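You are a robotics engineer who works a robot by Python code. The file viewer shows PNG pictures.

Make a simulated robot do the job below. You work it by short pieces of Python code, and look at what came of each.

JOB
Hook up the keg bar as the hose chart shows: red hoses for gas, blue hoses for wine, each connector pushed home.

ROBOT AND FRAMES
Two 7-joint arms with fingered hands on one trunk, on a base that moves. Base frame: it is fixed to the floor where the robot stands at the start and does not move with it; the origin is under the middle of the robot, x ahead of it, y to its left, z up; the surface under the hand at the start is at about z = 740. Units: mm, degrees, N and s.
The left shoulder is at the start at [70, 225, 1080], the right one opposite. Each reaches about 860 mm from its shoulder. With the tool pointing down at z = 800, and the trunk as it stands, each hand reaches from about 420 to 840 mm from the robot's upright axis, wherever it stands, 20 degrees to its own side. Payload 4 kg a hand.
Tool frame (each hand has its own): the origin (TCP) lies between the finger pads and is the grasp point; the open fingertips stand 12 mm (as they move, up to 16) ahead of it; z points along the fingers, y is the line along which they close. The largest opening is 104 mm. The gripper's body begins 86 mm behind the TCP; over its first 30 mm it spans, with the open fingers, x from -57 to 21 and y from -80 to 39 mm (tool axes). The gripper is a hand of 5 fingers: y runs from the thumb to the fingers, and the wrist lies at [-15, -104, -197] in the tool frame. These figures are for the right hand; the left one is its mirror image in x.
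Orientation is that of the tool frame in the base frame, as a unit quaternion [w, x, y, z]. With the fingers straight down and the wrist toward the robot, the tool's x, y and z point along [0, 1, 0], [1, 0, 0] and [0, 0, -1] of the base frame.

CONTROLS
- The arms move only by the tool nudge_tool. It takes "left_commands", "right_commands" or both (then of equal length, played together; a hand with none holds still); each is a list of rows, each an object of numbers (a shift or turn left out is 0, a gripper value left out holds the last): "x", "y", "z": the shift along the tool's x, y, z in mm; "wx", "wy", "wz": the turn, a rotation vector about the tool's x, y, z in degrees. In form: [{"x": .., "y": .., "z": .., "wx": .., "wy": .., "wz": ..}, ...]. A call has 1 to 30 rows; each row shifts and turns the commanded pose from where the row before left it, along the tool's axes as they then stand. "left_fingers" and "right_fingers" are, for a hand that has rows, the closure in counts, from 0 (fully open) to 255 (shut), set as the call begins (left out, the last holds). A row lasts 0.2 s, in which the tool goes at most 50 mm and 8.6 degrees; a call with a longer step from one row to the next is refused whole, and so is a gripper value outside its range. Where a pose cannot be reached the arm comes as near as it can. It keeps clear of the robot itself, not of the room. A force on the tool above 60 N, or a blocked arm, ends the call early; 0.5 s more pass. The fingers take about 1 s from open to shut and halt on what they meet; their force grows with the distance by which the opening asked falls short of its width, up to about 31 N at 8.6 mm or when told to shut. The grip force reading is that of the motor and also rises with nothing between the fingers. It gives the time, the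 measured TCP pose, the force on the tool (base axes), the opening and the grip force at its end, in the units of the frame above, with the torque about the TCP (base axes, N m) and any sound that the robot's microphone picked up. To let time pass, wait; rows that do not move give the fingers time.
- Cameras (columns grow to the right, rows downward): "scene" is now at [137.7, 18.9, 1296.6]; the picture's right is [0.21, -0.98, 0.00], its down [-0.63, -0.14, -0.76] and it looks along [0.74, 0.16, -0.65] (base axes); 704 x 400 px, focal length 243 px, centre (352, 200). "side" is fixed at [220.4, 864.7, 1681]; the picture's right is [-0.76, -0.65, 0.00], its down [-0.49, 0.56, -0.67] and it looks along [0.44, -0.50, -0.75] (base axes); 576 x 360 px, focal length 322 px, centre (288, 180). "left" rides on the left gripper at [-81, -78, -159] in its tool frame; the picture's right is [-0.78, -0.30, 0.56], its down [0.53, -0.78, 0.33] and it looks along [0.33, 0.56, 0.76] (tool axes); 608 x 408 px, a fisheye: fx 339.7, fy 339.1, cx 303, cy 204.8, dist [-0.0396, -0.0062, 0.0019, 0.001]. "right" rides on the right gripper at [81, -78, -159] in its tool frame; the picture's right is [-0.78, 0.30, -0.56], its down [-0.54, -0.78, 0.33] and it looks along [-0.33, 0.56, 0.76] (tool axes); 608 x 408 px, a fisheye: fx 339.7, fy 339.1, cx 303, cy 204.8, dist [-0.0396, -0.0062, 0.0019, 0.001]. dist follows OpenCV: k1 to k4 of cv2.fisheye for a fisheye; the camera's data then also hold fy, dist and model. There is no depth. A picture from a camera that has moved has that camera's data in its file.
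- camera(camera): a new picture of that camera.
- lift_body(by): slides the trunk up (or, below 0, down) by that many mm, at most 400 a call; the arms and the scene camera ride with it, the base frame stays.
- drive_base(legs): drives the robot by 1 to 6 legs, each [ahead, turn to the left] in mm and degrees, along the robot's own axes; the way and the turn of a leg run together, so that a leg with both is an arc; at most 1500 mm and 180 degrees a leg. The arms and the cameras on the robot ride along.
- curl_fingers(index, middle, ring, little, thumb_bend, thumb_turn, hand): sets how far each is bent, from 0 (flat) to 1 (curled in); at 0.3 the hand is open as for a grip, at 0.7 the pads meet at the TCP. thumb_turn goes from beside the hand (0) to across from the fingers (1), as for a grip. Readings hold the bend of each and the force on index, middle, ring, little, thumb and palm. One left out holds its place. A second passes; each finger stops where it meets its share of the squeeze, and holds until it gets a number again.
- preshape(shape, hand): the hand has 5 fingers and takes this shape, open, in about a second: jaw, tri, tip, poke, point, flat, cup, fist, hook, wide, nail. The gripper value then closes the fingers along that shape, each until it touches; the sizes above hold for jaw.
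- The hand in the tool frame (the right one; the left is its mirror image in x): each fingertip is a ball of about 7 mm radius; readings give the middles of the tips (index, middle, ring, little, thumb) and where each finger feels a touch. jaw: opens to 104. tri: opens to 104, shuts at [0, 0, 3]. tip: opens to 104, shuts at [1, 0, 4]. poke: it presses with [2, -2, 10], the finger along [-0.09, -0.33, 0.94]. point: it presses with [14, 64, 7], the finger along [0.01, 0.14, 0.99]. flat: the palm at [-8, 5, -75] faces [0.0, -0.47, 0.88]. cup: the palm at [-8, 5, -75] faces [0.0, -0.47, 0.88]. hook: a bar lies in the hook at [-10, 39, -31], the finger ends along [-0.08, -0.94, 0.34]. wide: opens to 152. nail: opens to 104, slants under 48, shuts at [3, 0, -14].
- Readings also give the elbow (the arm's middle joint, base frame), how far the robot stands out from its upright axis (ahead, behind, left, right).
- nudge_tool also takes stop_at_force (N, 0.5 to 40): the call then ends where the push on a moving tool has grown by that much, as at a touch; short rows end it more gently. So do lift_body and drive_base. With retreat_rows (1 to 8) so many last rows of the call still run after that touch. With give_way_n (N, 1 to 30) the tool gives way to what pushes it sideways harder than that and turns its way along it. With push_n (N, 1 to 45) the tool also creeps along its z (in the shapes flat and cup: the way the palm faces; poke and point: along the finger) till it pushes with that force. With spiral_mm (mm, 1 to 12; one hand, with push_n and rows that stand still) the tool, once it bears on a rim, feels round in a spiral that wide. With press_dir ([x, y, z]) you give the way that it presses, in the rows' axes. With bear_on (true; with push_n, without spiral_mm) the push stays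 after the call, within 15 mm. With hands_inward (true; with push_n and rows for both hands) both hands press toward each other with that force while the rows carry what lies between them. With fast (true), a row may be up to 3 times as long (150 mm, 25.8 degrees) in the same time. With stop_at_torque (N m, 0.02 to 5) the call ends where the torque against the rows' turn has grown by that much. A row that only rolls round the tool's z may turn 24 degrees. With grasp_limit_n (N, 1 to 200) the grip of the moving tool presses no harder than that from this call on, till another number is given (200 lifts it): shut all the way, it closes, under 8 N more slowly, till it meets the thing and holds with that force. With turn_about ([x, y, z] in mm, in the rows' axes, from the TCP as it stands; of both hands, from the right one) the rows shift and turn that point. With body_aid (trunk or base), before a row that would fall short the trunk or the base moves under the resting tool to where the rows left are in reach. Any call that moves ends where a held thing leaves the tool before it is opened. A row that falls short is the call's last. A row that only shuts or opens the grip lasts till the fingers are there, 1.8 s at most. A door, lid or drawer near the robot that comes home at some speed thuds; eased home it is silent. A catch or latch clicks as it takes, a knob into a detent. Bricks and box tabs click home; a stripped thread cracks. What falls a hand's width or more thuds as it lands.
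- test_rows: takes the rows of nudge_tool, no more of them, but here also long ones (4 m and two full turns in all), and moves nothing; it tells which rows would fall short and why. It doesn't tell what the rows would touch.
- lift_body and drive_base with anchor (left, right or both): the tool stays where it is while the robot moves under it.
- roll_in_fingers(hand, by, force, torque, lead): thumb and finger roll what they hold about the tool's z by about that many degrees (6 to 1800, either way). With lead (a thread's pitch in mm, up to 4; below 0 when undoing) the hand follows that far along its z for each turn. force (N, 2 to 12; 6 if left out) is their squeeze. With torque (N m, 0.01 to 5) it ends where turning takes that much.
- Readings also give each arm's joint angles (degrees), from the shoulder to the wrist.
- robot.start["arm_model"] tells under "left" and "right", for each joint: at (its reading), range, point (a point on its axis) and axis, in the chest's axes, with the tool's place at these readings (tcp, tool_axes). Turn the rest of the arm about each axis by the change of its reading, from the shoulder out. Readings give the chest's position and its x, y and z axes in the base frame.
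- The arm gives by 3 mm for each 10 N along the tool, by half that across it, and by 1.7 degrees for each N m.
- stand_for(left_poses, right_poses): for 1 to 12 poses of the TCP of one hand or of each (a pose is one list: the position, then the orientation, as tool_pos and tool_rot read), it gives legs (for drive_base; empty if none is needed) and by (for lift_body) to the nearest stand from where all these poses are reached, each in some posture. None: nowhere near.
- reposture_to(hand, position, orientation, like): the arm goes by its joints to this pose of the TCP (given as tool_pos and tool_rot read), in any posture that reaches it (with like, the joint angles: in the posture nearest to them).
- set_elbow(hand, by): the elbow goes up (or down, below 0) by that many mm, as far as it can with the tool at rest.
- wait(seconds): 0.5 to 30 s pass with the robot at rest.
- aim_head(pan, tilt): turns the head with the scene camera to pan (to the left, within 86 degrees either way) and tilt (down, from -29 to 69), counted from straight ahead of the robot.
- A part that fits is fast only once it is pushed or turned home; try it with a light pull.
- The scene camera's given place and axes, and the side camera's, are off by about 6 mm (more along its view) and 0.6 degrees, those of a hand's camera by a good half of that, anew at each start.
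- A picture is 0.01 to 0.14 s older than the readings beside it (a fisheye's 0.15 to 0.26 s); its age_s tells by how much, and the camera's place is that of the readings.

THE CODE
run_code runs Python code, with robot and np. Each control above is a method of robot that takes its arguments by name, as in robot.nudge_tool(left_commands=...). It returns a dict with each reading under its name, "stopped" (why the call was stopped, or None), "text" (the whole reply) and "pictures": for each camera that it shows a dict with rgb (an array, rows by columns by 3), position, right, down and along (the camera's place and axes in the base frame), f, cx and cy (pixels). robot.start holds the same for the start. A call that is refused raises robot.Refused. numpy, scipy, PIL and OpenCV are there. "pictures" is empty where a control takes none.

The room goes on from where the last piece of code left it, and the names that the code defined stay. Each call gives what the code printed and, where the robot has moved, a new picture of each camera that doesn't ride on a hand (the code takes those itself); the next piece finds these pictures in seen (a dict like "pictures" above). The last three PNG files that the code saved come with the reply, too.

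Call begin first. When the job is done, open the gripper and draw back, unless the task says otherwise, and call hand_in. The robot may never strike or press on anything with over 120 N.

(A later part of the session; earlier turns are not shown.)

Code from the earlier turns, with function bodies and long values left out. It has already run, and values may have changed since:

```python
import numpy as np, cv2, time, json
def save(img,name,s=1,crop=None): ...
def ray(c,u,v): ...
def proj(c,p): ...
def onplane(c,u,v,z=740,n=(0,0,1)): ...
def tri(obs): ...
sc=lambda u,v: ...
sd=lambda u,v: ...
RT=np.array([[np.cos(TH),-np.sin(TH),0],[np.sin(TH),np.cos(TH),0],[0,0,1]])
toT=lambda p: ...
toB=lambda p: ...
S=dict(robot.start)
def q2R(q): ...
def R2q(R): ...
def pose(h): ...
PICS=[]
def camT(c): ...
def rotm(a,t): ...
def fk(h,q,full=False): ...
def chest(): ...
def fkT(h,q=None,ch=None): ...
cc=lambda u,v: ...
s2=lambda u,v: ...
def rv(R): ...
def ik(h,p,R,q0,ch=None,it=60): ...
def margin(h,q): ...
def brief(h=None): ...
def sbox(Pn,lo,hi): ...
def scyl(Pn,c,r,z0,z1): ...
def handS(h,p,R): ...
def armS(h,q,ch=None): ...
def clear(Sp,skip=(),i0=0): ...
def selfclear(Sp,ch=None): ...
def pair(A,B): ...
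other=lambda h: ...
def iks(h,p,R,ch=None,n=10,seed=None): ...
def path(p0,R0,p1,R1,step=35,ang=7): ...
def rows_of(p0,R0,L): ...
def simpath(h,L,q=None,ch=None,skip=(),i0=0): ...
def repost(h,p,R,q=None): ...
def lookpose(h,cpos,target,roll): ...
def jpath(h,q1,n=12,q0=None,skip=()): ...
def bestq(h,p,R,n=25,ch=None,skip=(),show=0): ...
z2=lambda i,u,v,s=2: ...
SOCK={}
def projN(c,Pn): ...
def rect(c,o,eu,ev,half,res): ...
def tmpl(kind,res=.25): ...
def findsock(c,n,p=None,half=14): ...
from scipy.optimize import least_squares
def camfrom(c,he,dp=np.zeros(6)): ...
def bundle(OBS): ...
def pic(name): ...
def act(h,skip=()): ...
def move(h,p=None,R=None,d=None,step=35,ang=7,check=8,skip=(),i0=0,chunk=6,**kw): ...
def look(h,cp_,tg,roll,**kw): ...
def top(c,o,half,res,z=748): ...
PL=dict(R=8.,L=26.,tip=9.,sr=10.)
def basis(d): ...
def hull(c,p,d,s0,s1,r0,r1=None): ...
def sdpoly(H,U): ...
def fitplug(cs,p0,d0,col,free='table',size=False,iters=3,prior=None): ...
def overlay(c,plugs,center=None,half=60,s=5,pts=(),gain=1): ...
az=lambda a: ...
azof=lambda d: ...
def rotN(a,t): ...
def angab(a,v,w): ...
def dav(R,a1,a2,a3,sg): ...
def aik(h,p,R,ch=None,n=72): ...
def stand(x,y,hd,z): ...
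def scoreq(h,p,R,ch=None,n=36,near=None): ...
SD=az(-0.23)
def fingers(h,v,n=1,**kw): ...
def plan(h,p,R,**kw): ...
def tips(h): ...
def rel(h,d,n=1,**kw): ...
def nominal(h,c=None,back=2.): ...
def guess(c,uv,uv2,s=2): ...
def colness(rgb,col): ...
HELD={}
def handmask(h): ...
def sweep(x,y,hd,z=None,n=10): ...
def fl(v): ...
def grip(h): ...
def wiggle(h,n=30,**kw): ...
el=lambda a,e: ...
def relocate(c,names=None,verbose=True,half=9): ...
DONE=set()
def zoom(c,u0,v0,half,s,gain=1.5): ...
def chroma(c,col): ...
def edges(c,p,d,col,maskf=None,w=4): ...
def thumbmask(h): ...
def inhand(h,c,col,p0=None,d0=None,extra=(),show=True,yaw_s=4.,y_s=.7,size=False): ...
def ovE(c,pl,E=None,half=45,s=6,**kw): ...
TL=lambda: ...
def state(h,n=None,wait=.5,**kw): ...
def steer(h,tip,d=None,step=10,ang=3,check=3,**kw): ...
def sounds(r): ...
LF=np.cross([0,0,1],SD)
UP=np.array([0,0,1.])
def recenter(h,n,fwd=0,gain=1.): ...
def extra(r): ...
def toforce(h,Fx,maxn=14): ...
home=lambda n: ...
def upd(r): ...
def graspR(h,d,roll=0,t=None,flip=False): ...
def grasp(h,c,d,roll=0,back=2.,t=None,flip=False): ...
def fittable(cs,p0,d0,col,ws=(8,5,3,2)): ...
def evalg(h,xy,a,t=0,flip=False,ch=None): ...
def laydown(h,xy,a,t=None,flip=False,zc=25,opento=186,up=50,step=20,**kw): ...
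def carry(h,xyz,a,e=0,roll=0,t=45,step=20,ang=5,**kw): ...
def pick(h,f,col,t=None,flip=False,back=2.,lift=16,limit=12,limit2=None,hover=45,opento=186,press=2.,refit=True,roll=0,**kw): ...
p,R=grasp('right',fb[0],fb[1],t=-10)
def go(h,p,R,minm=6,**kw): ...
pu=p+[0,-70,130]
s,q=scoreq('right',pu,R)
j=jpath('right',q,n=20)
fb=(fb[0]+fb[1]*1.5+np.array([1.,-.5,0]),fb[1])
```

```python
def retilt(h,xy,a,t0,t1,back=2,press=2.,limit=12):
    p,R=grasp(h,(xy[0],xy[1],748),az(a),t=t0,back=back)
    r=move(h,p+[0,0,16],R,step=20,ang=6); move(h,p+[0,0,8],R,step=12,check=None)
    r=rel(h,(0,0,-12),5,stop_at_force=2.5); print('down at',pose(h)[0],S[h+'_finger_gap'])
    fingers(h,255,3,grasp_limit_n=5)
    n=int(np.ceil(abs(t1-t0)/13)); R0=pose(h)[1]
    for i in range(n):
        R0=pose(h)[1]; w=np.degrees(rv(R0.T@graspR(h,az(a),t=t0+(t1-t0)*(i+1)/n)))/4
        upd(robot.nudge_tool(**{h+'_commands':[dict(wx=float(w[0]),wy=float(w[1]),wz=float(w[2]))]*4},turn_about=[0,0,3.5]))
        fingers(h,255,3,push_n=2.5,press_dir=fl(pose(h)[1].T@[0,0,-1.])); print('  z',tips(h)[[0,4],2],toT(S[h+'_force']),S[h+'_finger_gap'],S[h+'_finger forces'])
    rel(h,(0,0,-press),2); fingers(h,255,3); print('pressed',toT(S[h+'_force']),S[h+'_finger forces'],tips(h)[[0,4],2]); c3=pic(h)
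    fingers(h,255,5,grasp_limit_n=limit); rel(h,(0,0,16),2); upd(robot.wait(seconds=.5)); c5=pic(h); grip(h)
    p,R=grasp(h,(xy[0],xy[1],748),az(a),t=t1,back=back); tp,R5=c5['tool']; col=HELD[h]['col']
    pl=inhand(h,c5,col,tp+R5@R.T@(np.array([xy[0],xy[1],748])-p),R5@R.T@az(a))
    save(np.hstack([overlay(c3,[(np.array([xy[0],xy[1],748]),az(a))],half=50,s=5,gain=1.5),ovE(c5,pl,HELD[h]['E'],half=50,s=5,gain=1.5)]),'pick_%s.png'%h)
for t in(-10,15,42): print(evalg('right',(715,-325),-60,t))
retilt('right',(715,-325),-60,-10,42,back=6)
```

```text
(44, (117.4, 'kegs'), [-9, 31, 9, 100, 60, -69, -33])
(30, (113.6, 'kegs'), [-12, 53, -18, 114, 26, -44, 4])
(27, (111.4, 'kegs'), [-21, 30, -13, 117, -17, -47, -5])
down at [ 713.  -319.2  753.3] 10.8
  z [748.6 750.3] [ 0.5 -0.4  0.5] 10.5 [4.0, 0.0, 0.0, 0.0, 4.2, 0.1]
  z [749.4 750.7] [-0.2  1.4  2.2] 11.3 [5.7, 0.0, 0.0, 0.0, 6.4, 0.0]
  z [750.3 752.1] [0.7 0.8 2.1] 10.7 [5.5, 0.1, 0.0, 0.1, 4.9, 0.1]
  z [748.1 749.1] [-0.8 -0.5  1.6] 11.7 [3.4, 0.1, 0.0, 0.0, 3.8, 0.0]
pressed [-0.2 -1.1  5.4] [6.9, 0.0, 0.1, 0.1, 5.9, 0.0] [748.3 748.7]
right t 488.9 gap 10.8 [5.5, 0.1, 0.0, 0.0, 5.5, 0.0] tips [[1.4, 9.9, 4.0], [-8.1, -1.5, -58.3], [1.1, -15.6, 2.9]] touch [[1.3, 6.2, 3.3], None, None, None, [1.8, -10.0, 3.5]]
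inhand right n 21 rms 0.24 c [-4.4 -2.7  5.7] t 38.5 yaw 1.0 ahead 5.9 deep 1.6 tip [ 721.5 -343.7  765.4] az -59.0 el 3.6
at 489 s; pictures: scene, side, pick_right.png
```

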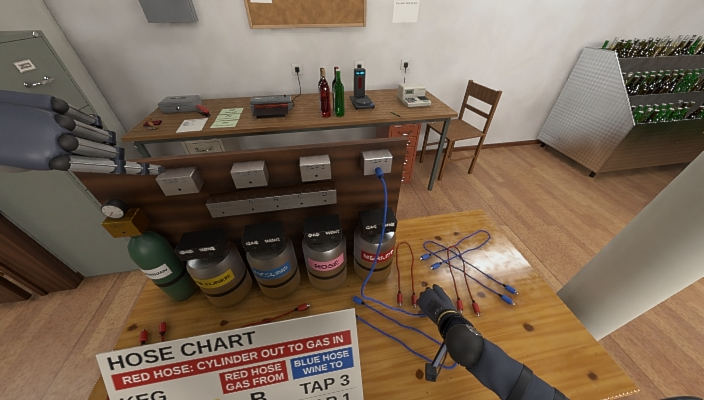

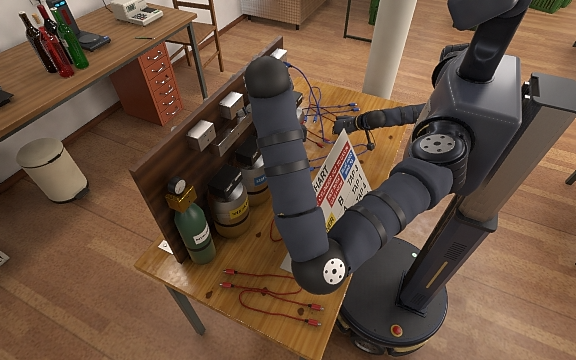

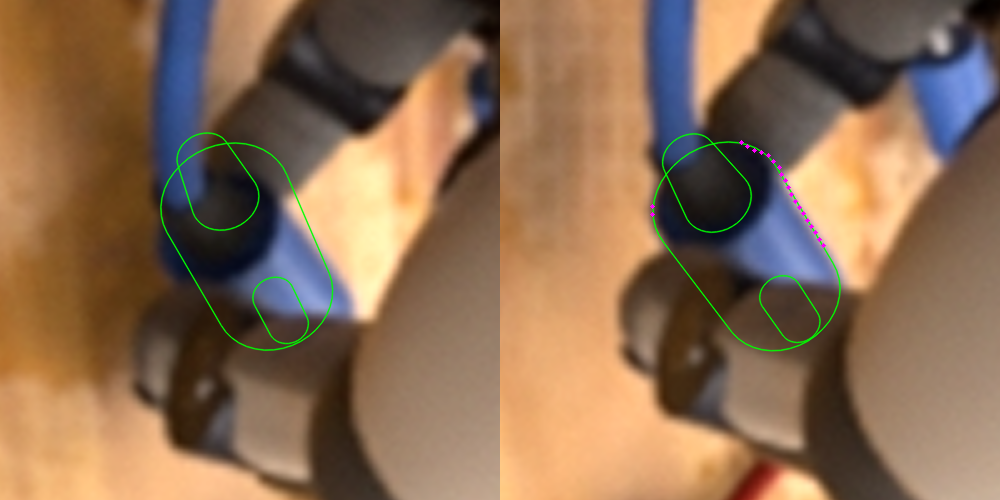

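```python
def thumbmask(h,c=None):
    sh=np.zeros(2)
    if c is not None:
        tp,R=c['tool']; ty=c['S'][h+'_fingertips'][4][1]; sh=proj(c,tp+R@[0,ty,2.5])-proj(c,tp+R@[0,-12.,2.5])
    def f(U):
        V=U-sh; u=V[:,0] if h=='right' else 606-V[:,0]
        return V[:,1]<np.interp(u,[270,285,295,303,320],[269,267,272,275,276])
    return f
import inspect
def inhand(h,c,col,p0=None,d0=None,extra=(),yaw_s=4.,y_s=.7):
    tp,R=c['tool']; ft=np.array(c['S'][h+'_fingertips']); ym=(ft[0,1]+ft[4,1])/2+.3
    if p0 is None: p0,d0=nominal(h,c)
    sg=1 if h=='left' else -1
    def un(x): 
        t=np.radians(x[3]); return tp+R@x[:3],R@np.array([sg*np.cos(t)*np.cos(np.radians(x[4])),np.sin(np.radians(x[4])),np.sin(t)*np.cos(np.radians(x[4]))])
    dl=R.T@d0; x=np.r_[R.T@(p0-tp),np.degrees(np.arctan2(dl[2],sg*dl[0])),np.degrees(np.arcsin(dl[1]))]; x[1]=ym; x0=x.copy()
    for w in(9,6,4,2.5,2):
        E=edges(c,*un(x),col,thumbmask(h,c),w)
        def f(x):
            p,d=un(x); l=PL['L']/2
            r=[sdpoly(hull(c,p,d,-l,l,PL['R']),E)/.6,[(x[1]-ym)/y_s,x[4]/yaw_s],(x-x0)[[0,2,3]]/np.array([6,6,25.])]
            for c2,s,uv in extra: r.append((projN(c2,p+s*d)-uv)/.35)
            return np.concatenate(r)
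        s=least_squares(f,x,loss='soft_l1',jac=lambda x:np.array([(f(x+e*.03)-f(x-e*.03))/.06 for e in np.eye(5)]).T,max_nfev=20); x=s.x
    p,d=un(x); dl=R.T@d; off=x[:3]-np.array([ft[[0,4],0].mean(),ym,3.3]); up=np.array([sg*dl[2],0,-sg*dl[0]])
    rms=np.sqrt(np.mean((s.fun[:len(E)]*.6)**2)) if len(E) else 9
    print('inhand n',len(E),'rms %.2f'%rms,'t %.1f yaw %.1f'%(x[3],x[4]),'ahead %.1f deep %.1f'%(off@dl,off@up),'az %.1f el %.1f'%(azof(d),np.degrees(np.arcsin(d[2]))),'gap',c['S'][h+'_finger_gap'])
    HELD[h].update(c=x[:3],d=dl,E=E,t=x[3],deep=off@up,rms=rms,ahead=off@dl)
    return p,d
def show(h,name='a.png',pts=(),more=()):
    H=HELD[h]; save(np.hstack([ovE(H['cam'],(H['p'],H['dw']),H['E'],gain=1.5,pts=pts)]+[ovE(c_,(H['p'],H['dw']),pts=pts,gain=1.5) for c_ in more]),name)
state('right',wait=0)
fingers('right',255,2,grasp_limit_n=20)
carry('right',(720,-330,880),-30,t=39)
carry('right',(730,-260,1040),-5,t=39)
state('right'); show('right')
```

```text
inhand n 31 rms 0.30 t 35.3 yaw -1.1 ahead 6.6 deep 1.4 az -61.1 el 6.7 gap 10.8
at [ 716. -329.  882.] gap 9.8 ff 8.8 q [-38, 83, 2, 132, 14, -27, 6] (276.2, 'table', 20)
at [ 726. -260. 1043.] gap 9.5 ff 8.2 q [-43, 86, 43, 137, 89, -40, -55] (291.9, 'pillar', 24)
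inhand n 29 rms 0.20 t 31.2 yaw 1.7 ahead 6.7 deep 1.9 az -3.1 el 8.1 gap 9.5
at 496 s; pictures: scene, side, a.png
```

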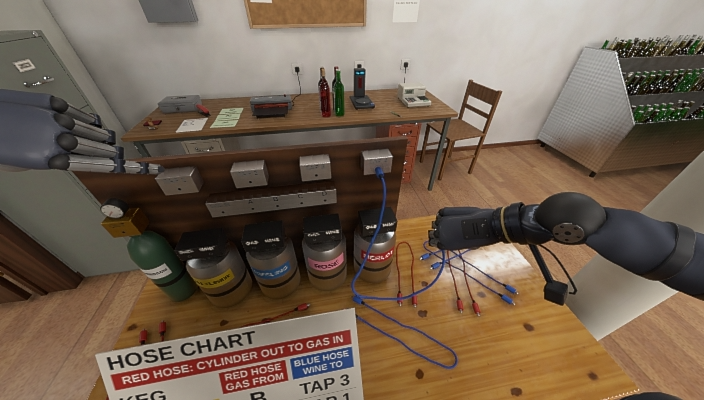

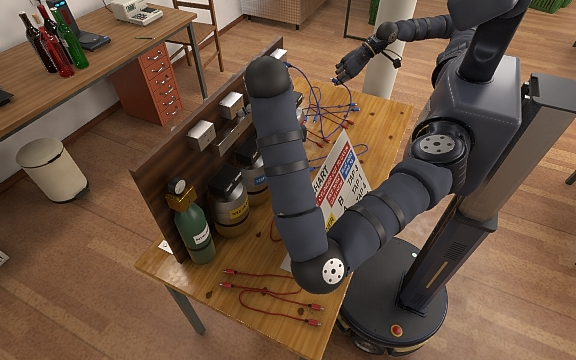

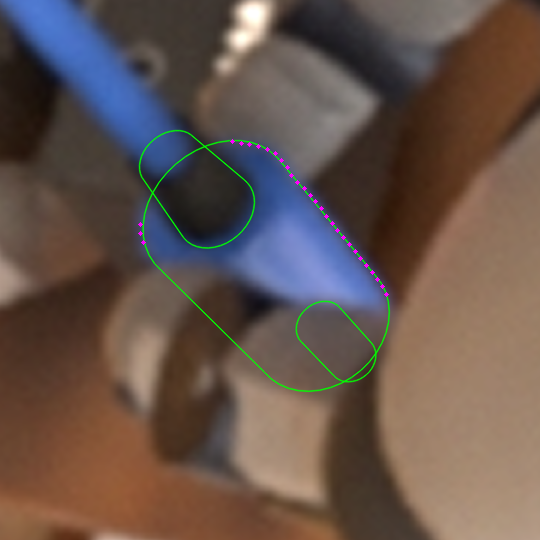

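```python
print(chest()[0],sweep(290,0,0,1300))
upd(robot.lift_body(by=float(1300-chest()[0][2]))); brief('right')
q=None; pr=pose('right')
for xyz in[(750,-120,1100),(780,-43,1040),(800,-43,961),(832,-43,961)]:
    p,R=grasp('right',xyz,SD,roll=5,t=32,back=6); s=simpath('right',path(*pr,p,R),q=q,i0=2); q=s['q']; pr=(p,R); print(s,scoreq('right',p,R))
```

```text
[ 291.5    0.6 1213.8] (121.2, 'heads', 0, 'right')
right p [ 723.7 -260.4 1128.5] F [-0.1 -0.4 -0.2] gap 9.5 ff [8.2, 0.0, 0.0, 0.0, 8.2, 0.0] q [-41, 86, 40, 137, 88, -40, -55] el [ 368. -556. 1281.]
{'ok': True, 'clear': (136.6, 'chart', 2), 'self': 148, 'pair': 350, 'margin': 7, 'q': array([-55.8, 128.3,  47.6, 133.5,  64.1, -28.3,  -5.9])} (10.466094269635732, array([-53.3, 129.7,  44.6, 133.5,  63. , -26.2,  -3.8]))
{'ok': False, 'clear': (97.8, 'heads', 2), 'self': 156, 'pair': 324, 'margin': 1, 'q': array([-65. , 146. ,  46.5, 124.1,  38.2, -23.5,  23.9])} (20.896453332735234, array([  95. ,   40.4, -110.5,  123.1,   49.7,  -39.8,    1. ]))
{'ok': False, 'clear': (71.5, 'heads', 2), 'self': 181, 'pair': 344, 'margin': 1, 'q': array([-65. , 146. ,  34.7, 120.1,   3.6, -12.8,  53.6])} (30.231414297240576, array([  83.6,   37.8, -111.5,  113.8,   39.2,  -34.5,    1.1]))
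{'ok': False, 'clear': (51.0, 'heads', 2), 'self': 190, 'pair': 381, 'margin': 1, 'q': array([-65. , 146. ,  35.3, 115.9,   4.7,  -9.4,  52.4])} (36.751107850687674, array([  81.1,   36.9, -106.9,  107.2,   47.6,  -33.2,   -9.5]))
at 497 s; pictures: scene, side
```

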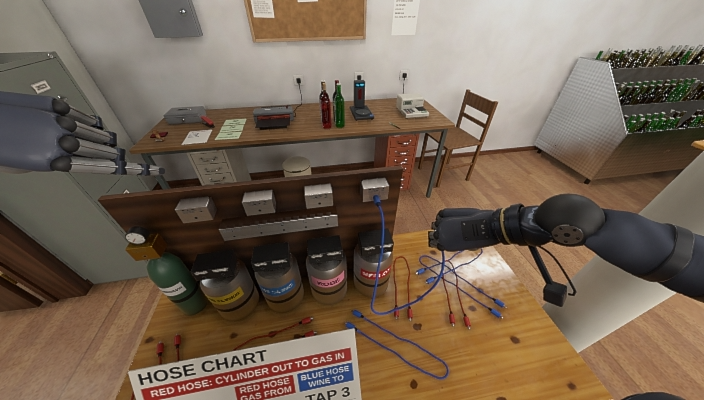

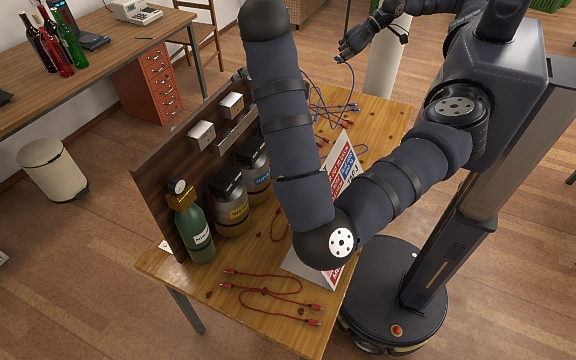

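```python
p,R=grasp('right',(735,-240,1090),SD,roll=0,t=32,back=6)
Q,E=aik('right',p,R,n=72); q0=np.array(S['right_joint angles'])
c_=[(q,e) for q,e in zip(Q,E) if 50<q[0]<110 and q[1]<85 and q[5]<0]
for q,e in c_[::2]:
    dev=max(np.linalg.norm(fkT('right',q0+(q-q0)*s)[0]-(pose('right')[0]*(1-s)+p*s)) for s in np.linspace(0,1,12))
    print(q,e.round(),round(dev),jpath('right',q))
```

```text
at 497 s; pictures: none, as the robot has not moved
```

```python
for xyz in[(735,-240,1090),(790,-300,1100),(800,-330,1050),(760,-200,1090)]:
    p,R=grasp('right',xyz,SD,roll=0,t=32,back=6); Q,E=aik('right',p,R,n=240); print(xyz)
    c_=sorted([(q,e) for q,e in zip(Q,E) if q[5]<0 and abs(q[1]-90)<28],key=lambda a:(a[0][1]>90,a[0][0]))
    for q,e in c_[::4]:
        dev=max(np.linalg.norm(fkT('right',q0+(q-q0)*s)[0]-(pose('right')[0]*(1-s)+p*s)) for s in np.linspace(0,1,8))
        print('  ',q.round(),e.round(),round(dev))
```

```text
(735, -240, 1090)
   [  8.  63.  -2. 131.  85. -67. -60.] [ 404. -517. 1154.] 32
   [  9.  68.  -6. 131.  87. -61. -60.] [ 401. -529. 1181.] 25
   [ 11.  73. -10. 131.  89. -55. -59.] [ 401. -539. 1209.] 18
   [ 17.  78. -19. 131.  91. -50. -59.] [ 401. -546. 1238.] 11
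   [ 33.  83. -37. 131.  93. -44. -60.] [ 403. -550. 1267.] 2
   [ 84.  86. -91. 131.  96. -39. -60.] [ 406. -551. 1296.] 15
   [ 135.   83. -144.  131.   99.  -33.  -61.] [ 410. -550. 1325.] 39
   [-40.  98.  30. 131. 100. -32. -62.] [ 411. -549. 1333.] 4
   [-29. 103.  16. 131. 104. -26. -64.] [ 416. -544. 1361.] 13
   [-24. 108.   9. 131. 110. -21. -68.] [ 423. -537. 1389.] 22
   [-23. 113.   4. 131. 119. -16. -76.] [ 431. -526. 1416.] 33
(790, -300, 1100)
   [ 17.  63.  -4. 116.  93. -70. -73.] [ 425. -517. 1163.] 41
   [ 18.  68.  -9. 116.  96. -65. -74.] [ 420. -529. 1187.] 33
   [ 22.  73. -15. 116.  99. -60. -74.] [ 417. -538. 1213.] 26
   [ 28.  77. -25. 116. 103. -55. -75.] [ 415. -544. 1239.] 17
   [ 44.  82. -44. 116. 107. -50. -77.] [ 415. -548. 1266.] 8
   [ 79.  84. -83. 116. 111. -45. -79.] [ 416. -550. 1293.] 12
   [ 120.   83. -127.  116.  117.  -40.  -83.] [ 418. -549. 1320.] 34
   [-60.  97.  53. 116. 117. -40. -83.] [ 418. -549. 1320.] 7
   [-40. 101.  30. 116. 123. -36. -87.] [ 422. -546. 1347.] 9
   [-31. 106.  18. 116. 131. -31. -92.] [ 427. -540. 1373.] 19
   [ -27.  110.   11.  116.  140.  -28. -100.] [ 433. -532. 1398.] 30
   [ -25.  115.    6.  116.  152.  -25. -110.] [ 441. -521. 1422.] 42
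(800, -330, 1050)
   [ 11.  62.  -4. 109.  94. -67. -84.] [ 410. -515. 1152.] 46
   [ 12.  67.  -8. 109.  97. -62. -84.] [ 408. -526. 1175.] 38
   [ 14.  71. -14. 109. 101. -57. -85.] [ 408. -535. 1199.] 29
   [ 20.  76. -23. 109. 105. -52. -86.] [ 409. -542. 1224.] 21
   [ 31.  80. -38. 109. 110. -47. -88.] [ 411. -547. 1250.] 11
   [ 57.  83. -67. 109. 115. -43. -91.] [ 415. -549. 1275.] 7
   [  97.   83. -110.  109.  121.  -38.  -95.] [ 421. -549. 1301.] 26
   [ 123.   80. -141.  109.  128.  -34.  -99.] [ 428. -547. 1326.] 53
   [ -53.  101.   35.  109.  130.  -33. -101.] [ 429. -546. 1332.] 9
   [ -43.  105.   21.  109.  139.  -30. -108.] [ 438. -541. 1356.] 21
   [ -38.  109.   13.  109.  150.  -27. -116.] [ 447. -533. 1379.] 33
   [ -36.  114.    7.  109.  163.  -25. -127.] [ 458. -524. 1401.] 46
(760, -200, 1090)
   [ 28.  62. -24. 129.  79. -63. -52.] [ 453. -512. 1167.] 41
   [ 33.  67. -32. 129.  81. -57. -51.] [ 453. -523. 1194.] 33
   [ 42.  71. -43. 129.  83. -52. -50.] [ 453. -531. 1222.] 25
   [ 56.  74. -59. 129.  84. -46. -49.] [ 455. -537. 1251.] 15
   [ 76.  76. -81. 129.  86. -41. -49.] [ 458. -539. 1280.] 8
   [  98.   76. -105.  129.   88.  -35.  -48.] [ 461. -539. 1309.] 25
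   [ 116.   74. -126.  129.   90.  -30.  -48.] [ 465. -536. 1337.] 47
   [ 128.   70. -140.  129.   93.  -24.  -48.] [ 470. -529. 1366.] 72
   [-61. 107.  50. 129.  91. -28. -48.] [ 466. -534. 1345.] 10
   [-50. 111.  37. 129.  93. -23. -48.] [ 471. -527. 1373.] 3
   [-43. 116.  28. 129.  97. -17. -50.] [ 477. -518. 1400.] 6
at 497 s; pictures: none, as the robot has not moved
```

```python
p,R=grasp('right',(760,-230,1100),SD,roll=0,t=32,back=6); q,ok=ik('right',p,R,[60,76,-65,129,85,-45,-50]); print(q,ok)
repost('right',p,R,q); brief('right'); print(chest()[0])
q=None; pr=pose('right'); good=True
W=[(750,-120,1090),(770,-43,1030),(795,-43,963)]
for xyz in W:
    p,R=grasp('right',xyz,SD,roll=5,t=32,back=6); s=simpath('right',path(*pr,p,R),q=q,i0=2); q=s['q']; pr=(p,R); print(s); good&=s['ok']
if good:
    for xyz in W: carry('right',np.array(xyz)-4*SD,-.2,roll=5,t=32,i0=2)
    state('right','W3'); show('right',pts=[SOCK['W3']]); save(HELD['right']['cam'],'b.png',2)
```

```text
[ 60.9  79.8 -63.2 127.5  93.4 -44.7 -57.6] True
right p [ 752.6 -231.6 1102.2] F [ 0.2  0.4 -0.4] gap 9.8 ff [9.0, 0.0, 0.0, 0.0, 9.0, 0.0] q [62, 80, -64, 128, 93, -44, -57] el [ 429. -544. 1274.]
[ 290.8   -0.1 1299.7]
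{'ok': True, 'clear': (128.6, 'chart', 3), 'self': 148, 'pair': 354, 'margin': 11, 'q': array([ 66.3,  58. , -68.4, 133.4,  65.1, -58.9, -26. ])}
{'ok': True, 'clear': (94.2, 'heads', 2), 'self': 152, 'pair': 321, 'margin': 13, 'q': array([ 61.3,  41.6, -74.7, 124.6,  48.8, -59.8, -18.8])}
{'ok': True, 'clear': (44.9, 'kegs', 2), 'self': 174, 'pair': 333, 'margin': 22, 'q': array([ 55.8,  39.9, -78.1, 115. ,  44. , -50.9, -23.4])}
at [ 741. -118. 1094.] gap 9.8 ff 9.0 q [66, 58, -67, 133, 66, -60, -27] (240.8, 'pillar', 25)
at [ 762.  -43. 1032.] gap 9.8 ff 9.1 q [60, 42, -74, 125, 49, -60, -20] (190.4, 'chart', 20)
at [788. -42. 968.] gap 9.8 ff 9.0 q [55, 40, -77, 115, 43, -52, -23] (144.0, 'chart', 20)
inhand n 30 rms 0.24 t 27.3 yaw 1.3 ahead 7.5 deep 1.1 az 1.2 el 4.7 gap 9.8
   tip-sock: along -25.7 left -0.9 up 8.9 reloc [0.5 0.  1.3] F [-0.2  0.3  0.2] ff 9.1
at 507 s; pictures: scene, side, a.png, b.png
```

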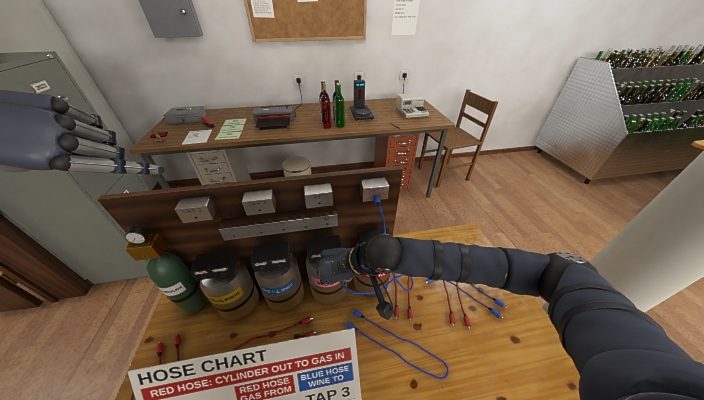

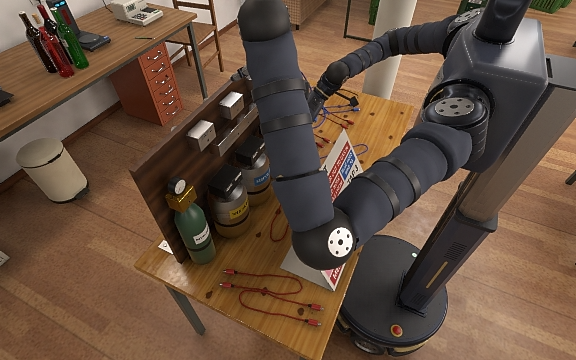

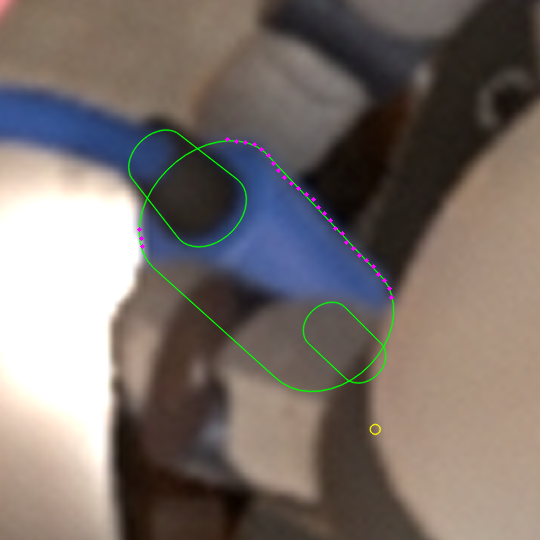

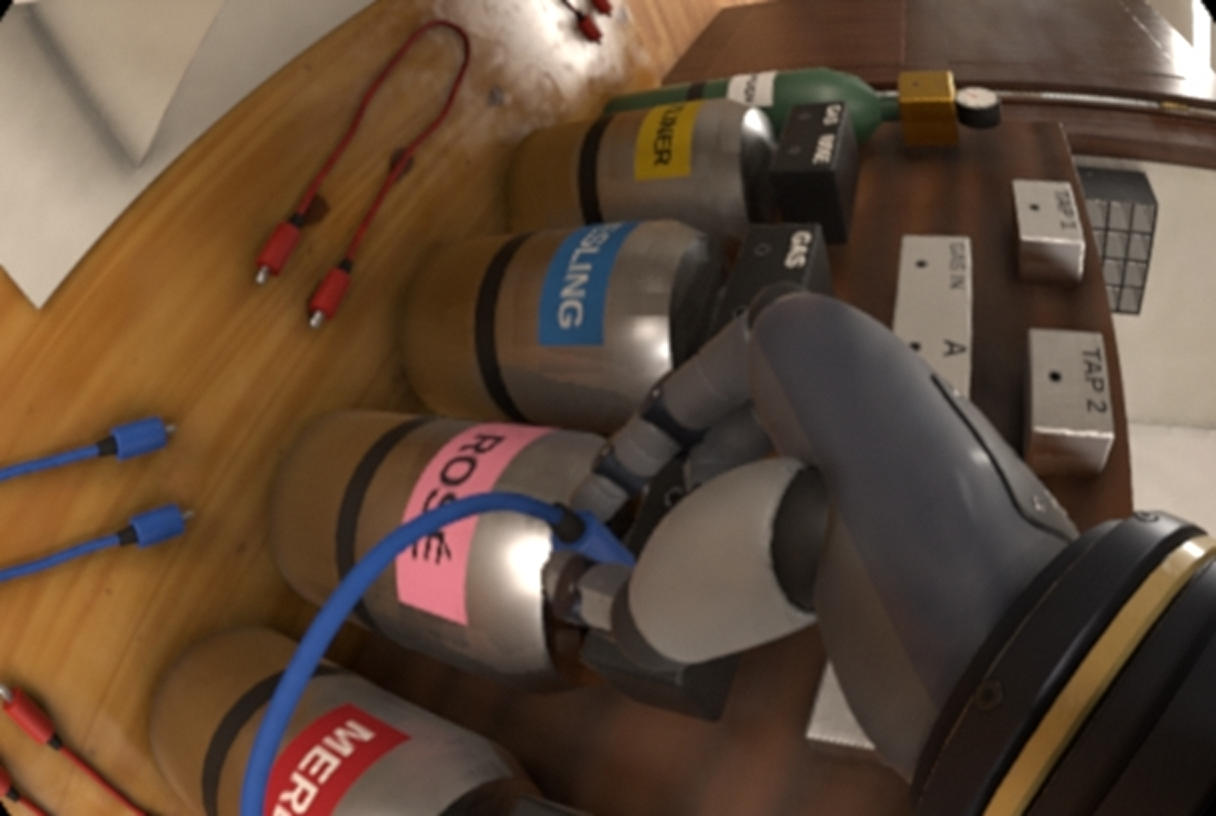

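```python
def approach(h,n,e=1.,off=(0,0),use=None):
    H=HELD[h]; o=LF*off[0]+UP*off[1]
    if (SOCK[n]-H['tip'])@SD>14: steer(h,SOCK[n]-12*SD+o,el(-.23,e)); H=state(h,n)
    steer(h,SOCK[n]-4.5*SD+o,el(-.23,e) if abs(np.degrees(np.arcsin(H['dw'][2]))-e)>2.5 or abs(azof(H['dw']))>3 else None); H=state(h,n)
    tp,R=H['cam']['tool']; c=clear(handS(h,tp+SD*((SOCK[n]-H['tip'])@SD+9),R),i0=2); print('   clearance at home',c)
    if c[0]<0: raise Exception('hand would touch')
    return H
def feel(h,n,off=(0,0)):
    o=LF*off[0]+UP*off[1]; steer(h,SOCK[n]-3*SD+o)
    r=rel(h,SD*13,13,stop_at_force=4); print('   feel:',(r['stopped'] or 'no stop')[:20],toT(S[h+'_force']))
    H=state(h,n); return (H['tip']-SOCK[n])@SD
def seat(h,n,fmax=14,maxn=9):
    H=HELD[h]
    for i in range(maxn):
        e=H['p']-SOCK[n]; e=e-SD*(e@SD); F=-toT(S[h+'_force'])@SD; dep=(H['tip']-SOCK[n])@SD
        if dep>7.3 and F>fmax-4: break
        fw=float(np.clip((fmax-F)*.45,0,3))
        rel(h,-e*.8+SD*fw-UP*.2*fw,3); print('   off %.1f %.1f fw %.1f'%(e@LF,e[2],fw)); H=state(h,n)
        if H['ahead']<-5 or H['deep']<-3.5: print('slipping'); break
    return (H['tip']-SOCK[n])@SD
approach('right','W3'); d=feel('right','W3'); show('right',pts=[SOCK['W3']])
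```

```text
inhand n 29 rms 0.21 t 25.5 yaw -0.0 ahead 7.8 deep 0.9 az -1.3 el 2.9 gap 9.8
   tip-sock: along -12.4 left -0.6 up -0.3 reloc [-0.  -0.6  0.7] F [0.7 0.2 0.9] ff 9.1
inhand n 31 rms 0.20 t 26.8 yaw 2.0 ahead 6.5 deep 1.2 az 0.6 el 1.4 gap 9.8
   tip-sock: along -4.8 left 1.4 up -0.4 reloc [ 0.6 -0.6  0.3] F [ 0.4 -0.2  0.1] ff 9.2
   clearance at home (9.8, 'heads', 6)
   feel: stopped in row 9 (ri [-1.7  0.1 -0.6]
inhand n 30 rms 0.21 t 24.3 yaw 1.5 ahead 8.4 deep 1.3 az 0.3 el 4.0 gap 8.8
   tip-sock: along 3.0 left 0.4 up 1.1 reloc [ 0.9 -0.1  0.8] F [0.1 0.2 0.7] ff 8.7
at 513 s; pictures: scene, side, a.png
```

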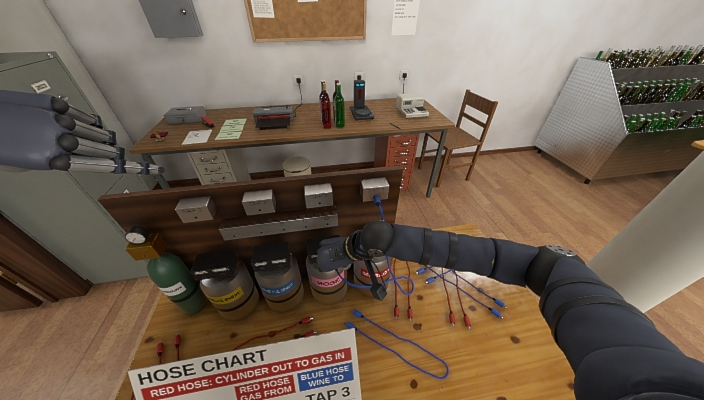

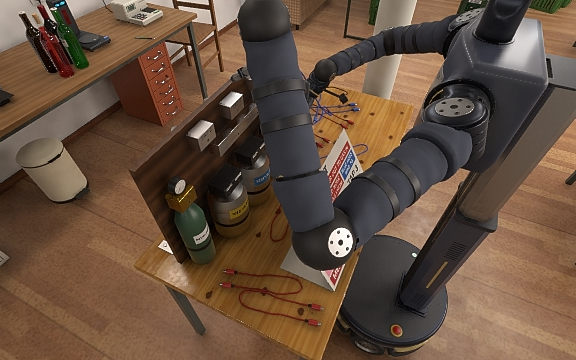

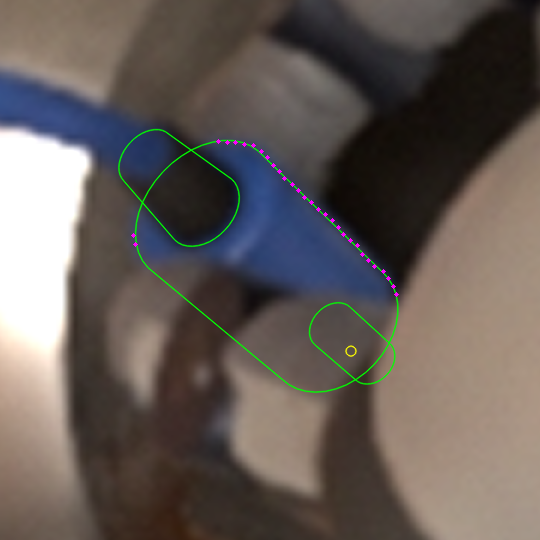

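```python
d=seat('right','W3',fmax=12,maxn=4); show('right',pts=[SOCK['W3']])
```

```text
off 0.1 -0.4 fw 3.0
inhand n 31 rms 0.21 t 24.4 yaw 2.0 ahead 6.3 deep 2.0 az 0.9 el 3.7 gap 8.8
   tip-sock: along 2.6 left -0.1 up 1.4 reloc [ 0.7 -1.4  1. ] F [-4.1  1.2 -0.6] ff 19.2
   off -0.5 -0.0 fw 3.0
inhand n 29 rms 0.22 t 23.0 yaw -0.6 ahead 7.3 deep 0.7 az -1.4 el 5.2 gap 8.8
   tip-sock: along 4.7 left 0.3 up 0.5 reloc [ 0.4 -0.   0.9] F [-6.9  0.6 -0.2] ff 19.5
   off 0.8 -1.5 fw 2.3
inhand n 33 rms 0.22 t 22.4 yaw -0.8 ahead 6.1 deep 2.1 az -1.6 el 5.8 gap 9.2
   tip-sock: along 3.6 left -0.8 up 2.1 reloc [ 0.5 -0.1  0.3] F [-7.9  0.8 -0.9] ff 20.5
   off -0.3 -0.1 fw 1.9
inhand n 32 rms 0.24 t 21.0 yaw -1.7 ahead 6.8 deep 1.1 az -2.3 el 7.2 gap 9.3
   tip-sock: along 5.7 left -0.3 up 2.0 reloc [ 1.3 -0.7  0.1] F [-10.5   1.2  -0.7] ff 20.5
at 519 s; pictures: scene, side, a.png
```

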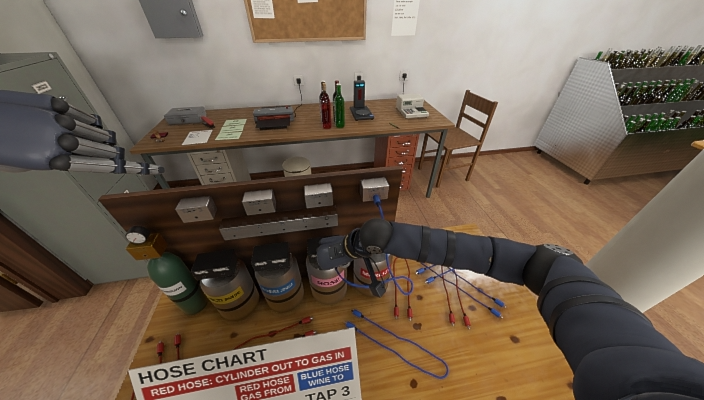

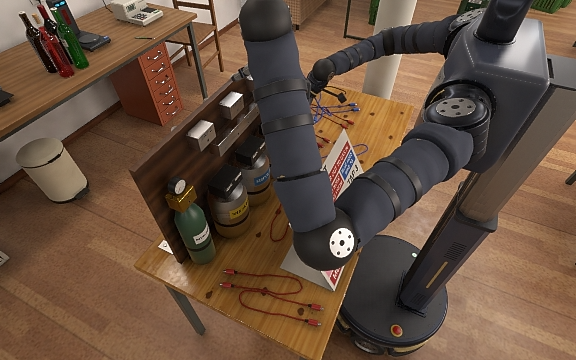

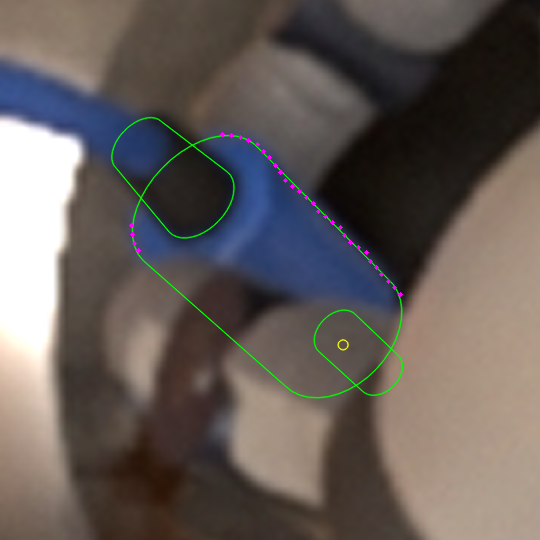

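```python
def seat(h,n,fmax=13,maxn=9):
    H=HELD[h]
    for i in range(maxn):
        d=H['dw']; F=-toT(S[h+'_force'])@SD; dep=(H['tip']-SOCK[n])@SD
        arm=TL()+H['ahead']-np.clip(dep,0,8)*.7; e=-(d-SD*(d@SD))*arm
        if dep>7.3 and F>fmax-4 and np.linalg.norm(e)<1.5: break
        fw=float(np.clip((fmax-F)*.45,0,3))
        rel(h,-e*.85+SD*fw-UP*.1*fw,3); print('   off %.1f %.1f fw %.1f'%(e@LF,e[2],fw)); H=state(h,n)
        if H['ahead']<-5 or H['deep']<-3.5: print('slipping'); break
    return (H['tip']-SOCK[n])@SD
d=seat('right','W3',fmax=12,maxn=4); show('right',pts=[SOCK['W3']])
```

```text
off 0.9 -3.1 fw 0.7
inhand n 32 rms 0.16 t 26.4 yaw 0.1 ahead 5.6 deep 1.8 az -1.0 el 1.5 gap 9.3
   tip-sock: along 5.1 left -0.1 up 1.6 reloc [0.9 0.  1. ] F [-10.7   1.2  -0.8] ff 21.1
   off 0.3 -0.6 fw 0.6
inhand n 31 rms 0.25 t 26.0 yaw -0.6 ahead 6.4 deep 1.1 az -1.6 el 2.0 gap 9.7
   tip-sock: along 6.1 left -0.2 up 1.5 reloc [ 0.7 -0.5  0.9] F [-10.3   1.9  -0.7] ff 22.3
  >> 522.6 ['heard: snap']
   off 0.6 -0.8 fw 0.8
inhand n 29 rms 0.28 t 30.2 yaw 3.7 ahead 5.7 deep 1.3 az 2.2 el -2.5 gap 9.7
   tip-sock: along 9.0 left 1.0 up -0.1 reloc [ 0.8 -0.   0.2] F [-8.9  1.4 -1.4] ff 22.4
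at 523 s; pictures: scene, side, a.png
```

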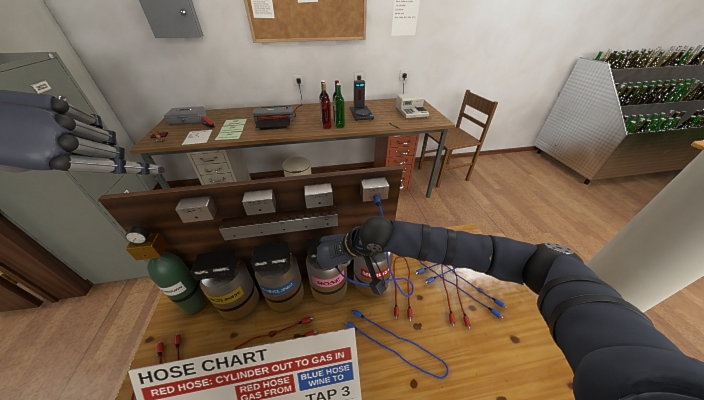

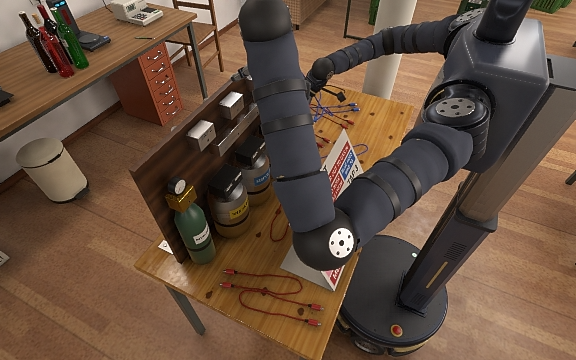

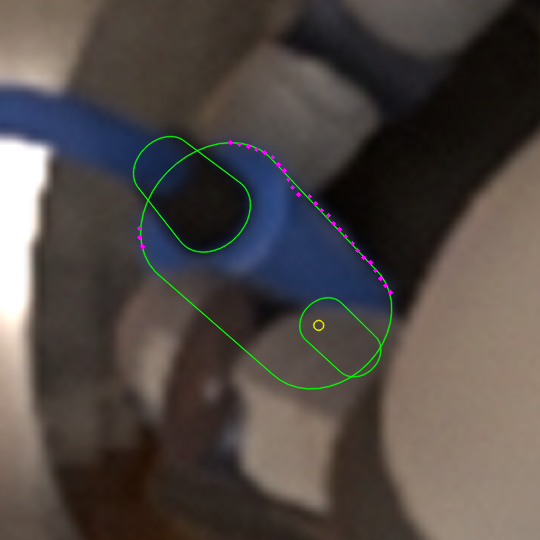

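```python
def finish(h,n,up=45,opento=185):
    F=toforce(h,3.5); H=state(h,n); dep=(H['tip']-SOCK[n])@SD; print('pull test',F,round(dep,1))
    if F@SD<2 or dep<6.5: raise Exception('not fast')
    toforce(h,0); fingers(h,opento,4); upd(robot.wait(seconds=.5)); DONE.add(n); HELD.pop(h,None)
    r=rel(h,-SD*25+UP*up,5,stop_at_force=3); 
    if r['stopped']: raise Exception('snag')
finish('right','W3')
move('right',d=(-50,0,110),stop_at_force=3,step=20); brief('right')
upd(robot.wait(seconds=.5)); cr=relocate(pic('right')); save(cr,'b.png',2)
save(overlay(cr,[home('W3')],half=40,s=6,gain=1.5),'a.png')
```

```text
inhand n 27 rms 0.27 t 33.6 yaw 7.1 ahead 5.9 deep 2.0 az 5.2 el -5.8 gap 9.2
   tip-sock: along 7.9 left 0.6 up 0.5 reloc [1.  0.1 1.3] F [ 4.3  2.9 -4.5] ff 19.9
pull test [ 4.1  3.1 -5.8] 7.9
right p [ 748.5  -43.  1121.3] F [0.  0.4 0.1] gap 30.2 ff [0.1, 0.0, 0.1, 0.0, 0.1, 0.0] q [71, 40, -67, 128, 64, -71, -15] el [ 616. -423. 1220.]
reloc right ['T1', 'IN', 'B', 'C', 'W2', 'G3', 'G4'] [ 0.9 -0.5  0.5] [-0. -2. -5.] rms 0.06
at 538 s; pictures: scene, side, b.png, a.png
```

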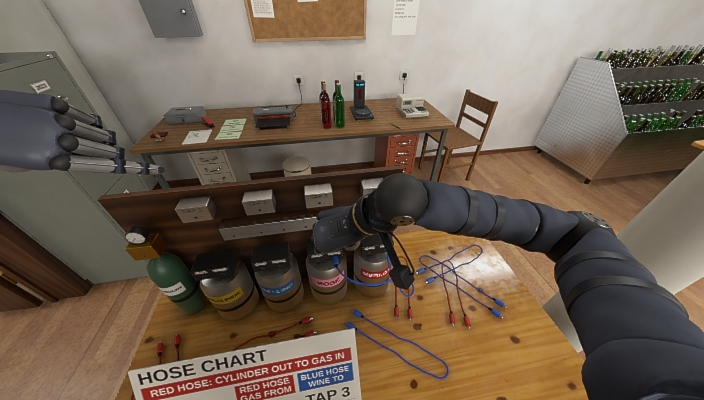

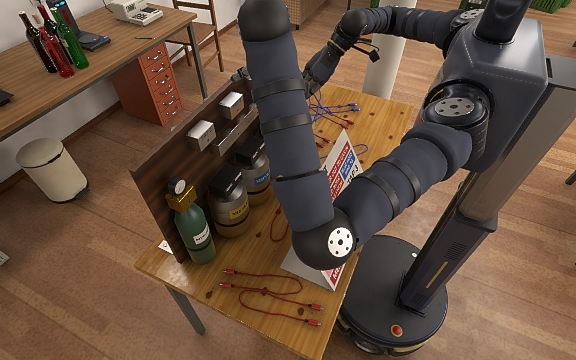

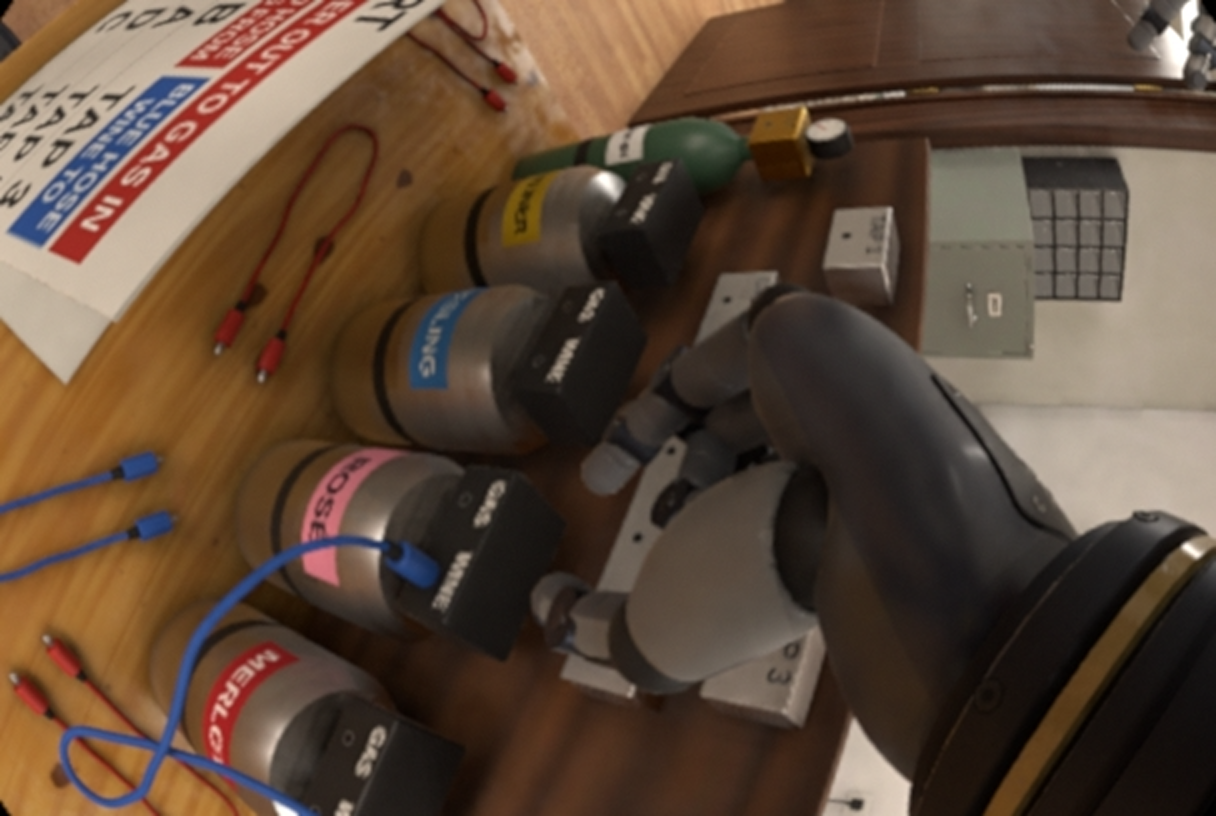

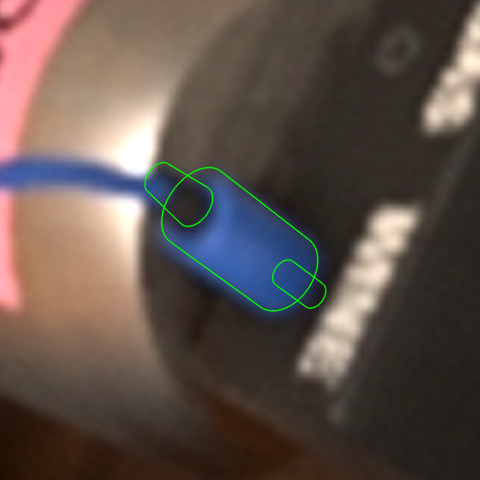

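```python
def toforce(h,Fx,maxn=16):
    for i in range(maxn):
        F=toT(S[h+'_force']); e=F@SD-Fx; lat=F-SD*(F@SD)
        if abs(e)<1.2 and np.linalg.norm(lat)<2.2: break
        rel(h,SD*float(np.clip(e*.45,-2.5,2.5))+np.clip(lat*.22,-1,1),2)
    return toT(S[h+'_force'])
def drawS(c,Sp,center,half=70,s=5,gain=1.6):
    u=proj(c,center); im=overlay(c,[],center=center,half=half,s=s,gain=gain)
    for i,a in enumerate(Sp):
        v=proj(c,a[:3]); r=a[3]/np.linalg.norm(a[:3]-c['position'])*c['f']
        q=tuple(int(b) for b in (v-u+half)*s); cv2.circle(im,q,int(r*s),(0,255,0),1,cv2.LINE_AA); cv2.putText(im,str(i),q,0,.4,(255,255,0))
    return im
L_=[c for c in PICS if c['name']=='left' and c['id']>=33]; ims=[]
for c in (L_[0],L_[2],L_[4]):
    tp=toT(c['S']['right_tool_pos']); R=RT.T@q2R(c['S']['right_tool_rot']); print(c['id'],c['S']['t'])
    ims.append(drawS(c,handS('right',tp,R),tp-R[:,2]*50,half=65,s=4))
save(np.hstack(ims),'a.png')
for n in('D','C','B','A','IN'):
  for h in('right','left'):
    print(n,h,' | '.join('t%d '%t+' '.join('%3d'%clear(handS(h,*grasp(h,SOCK[n]-12.7*SD,SD,roll,back=4,t=t)),i0=2)[0] for roll in(-40,-20,0,20,40)) for t in(22,28,34,40)))
```

```text
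33 158.5
54 327.9
61 332.9
D right t22  -5 -18 -16 -10  -5 | t28  -3 -11 -11  -7  -2 | t34   0  -4  -4  -4   0 | t40   5   2   2   2   5
D left t22 -13 -18 -11   0  14 | t28 -11 -11 -11   5  16 | t34  -4  -4  -4  11  18 | t40   2   2   2  14  19
C right t22 -13 -10   0   0  -6 | t28 -11  -6   4   3  -2 | t34  -4  -3  11   8   0 | t40   2   3  19  13   5
C left t22   0  -4 -16 -10 -10 | t28   4   0 -11  -7  -2 | t34  12   3  -4  -4   0 | t40  19   8   2   2   6
B right t22   0  -4 -16 -11 -11 | t28   5   0 -12  -7  -2 | t34  12   3  -4  -4   0 | t40  18   7   2   2   5
B left t22 -13 -11   0   0  -6 | t28 -12  -6   4   3  -2 | t34  -4  -3  11   8   0 | t40   2   2  19  13   6
A right t22 -13 -18 -11   0  -5 | t28 -12 -12 -11   3  -2 | t34  -4  -5  -5   7   0 | t40   2   2   2  12   5
A left t22  -5 -18 -16 -11  -5 | t28  -3 -12 -12  -7  -2 | t34  -1  -5  -5  -4   0 | t40   4   2   2   2   5
IN right t22 -11   0  -2 -11 -11 | t28  -1  11  -2  -7  -2 | t34   7  16   0  -4   7 | t40  13  18   4   1  12
IN left t22 -30 -10   0   0 -11 | t28 -14  -1  11  -2  -2 | t34  -5   7  16  -1   0 | t40   1  16  18   3   5
at 538 s; pictures: a.png
```

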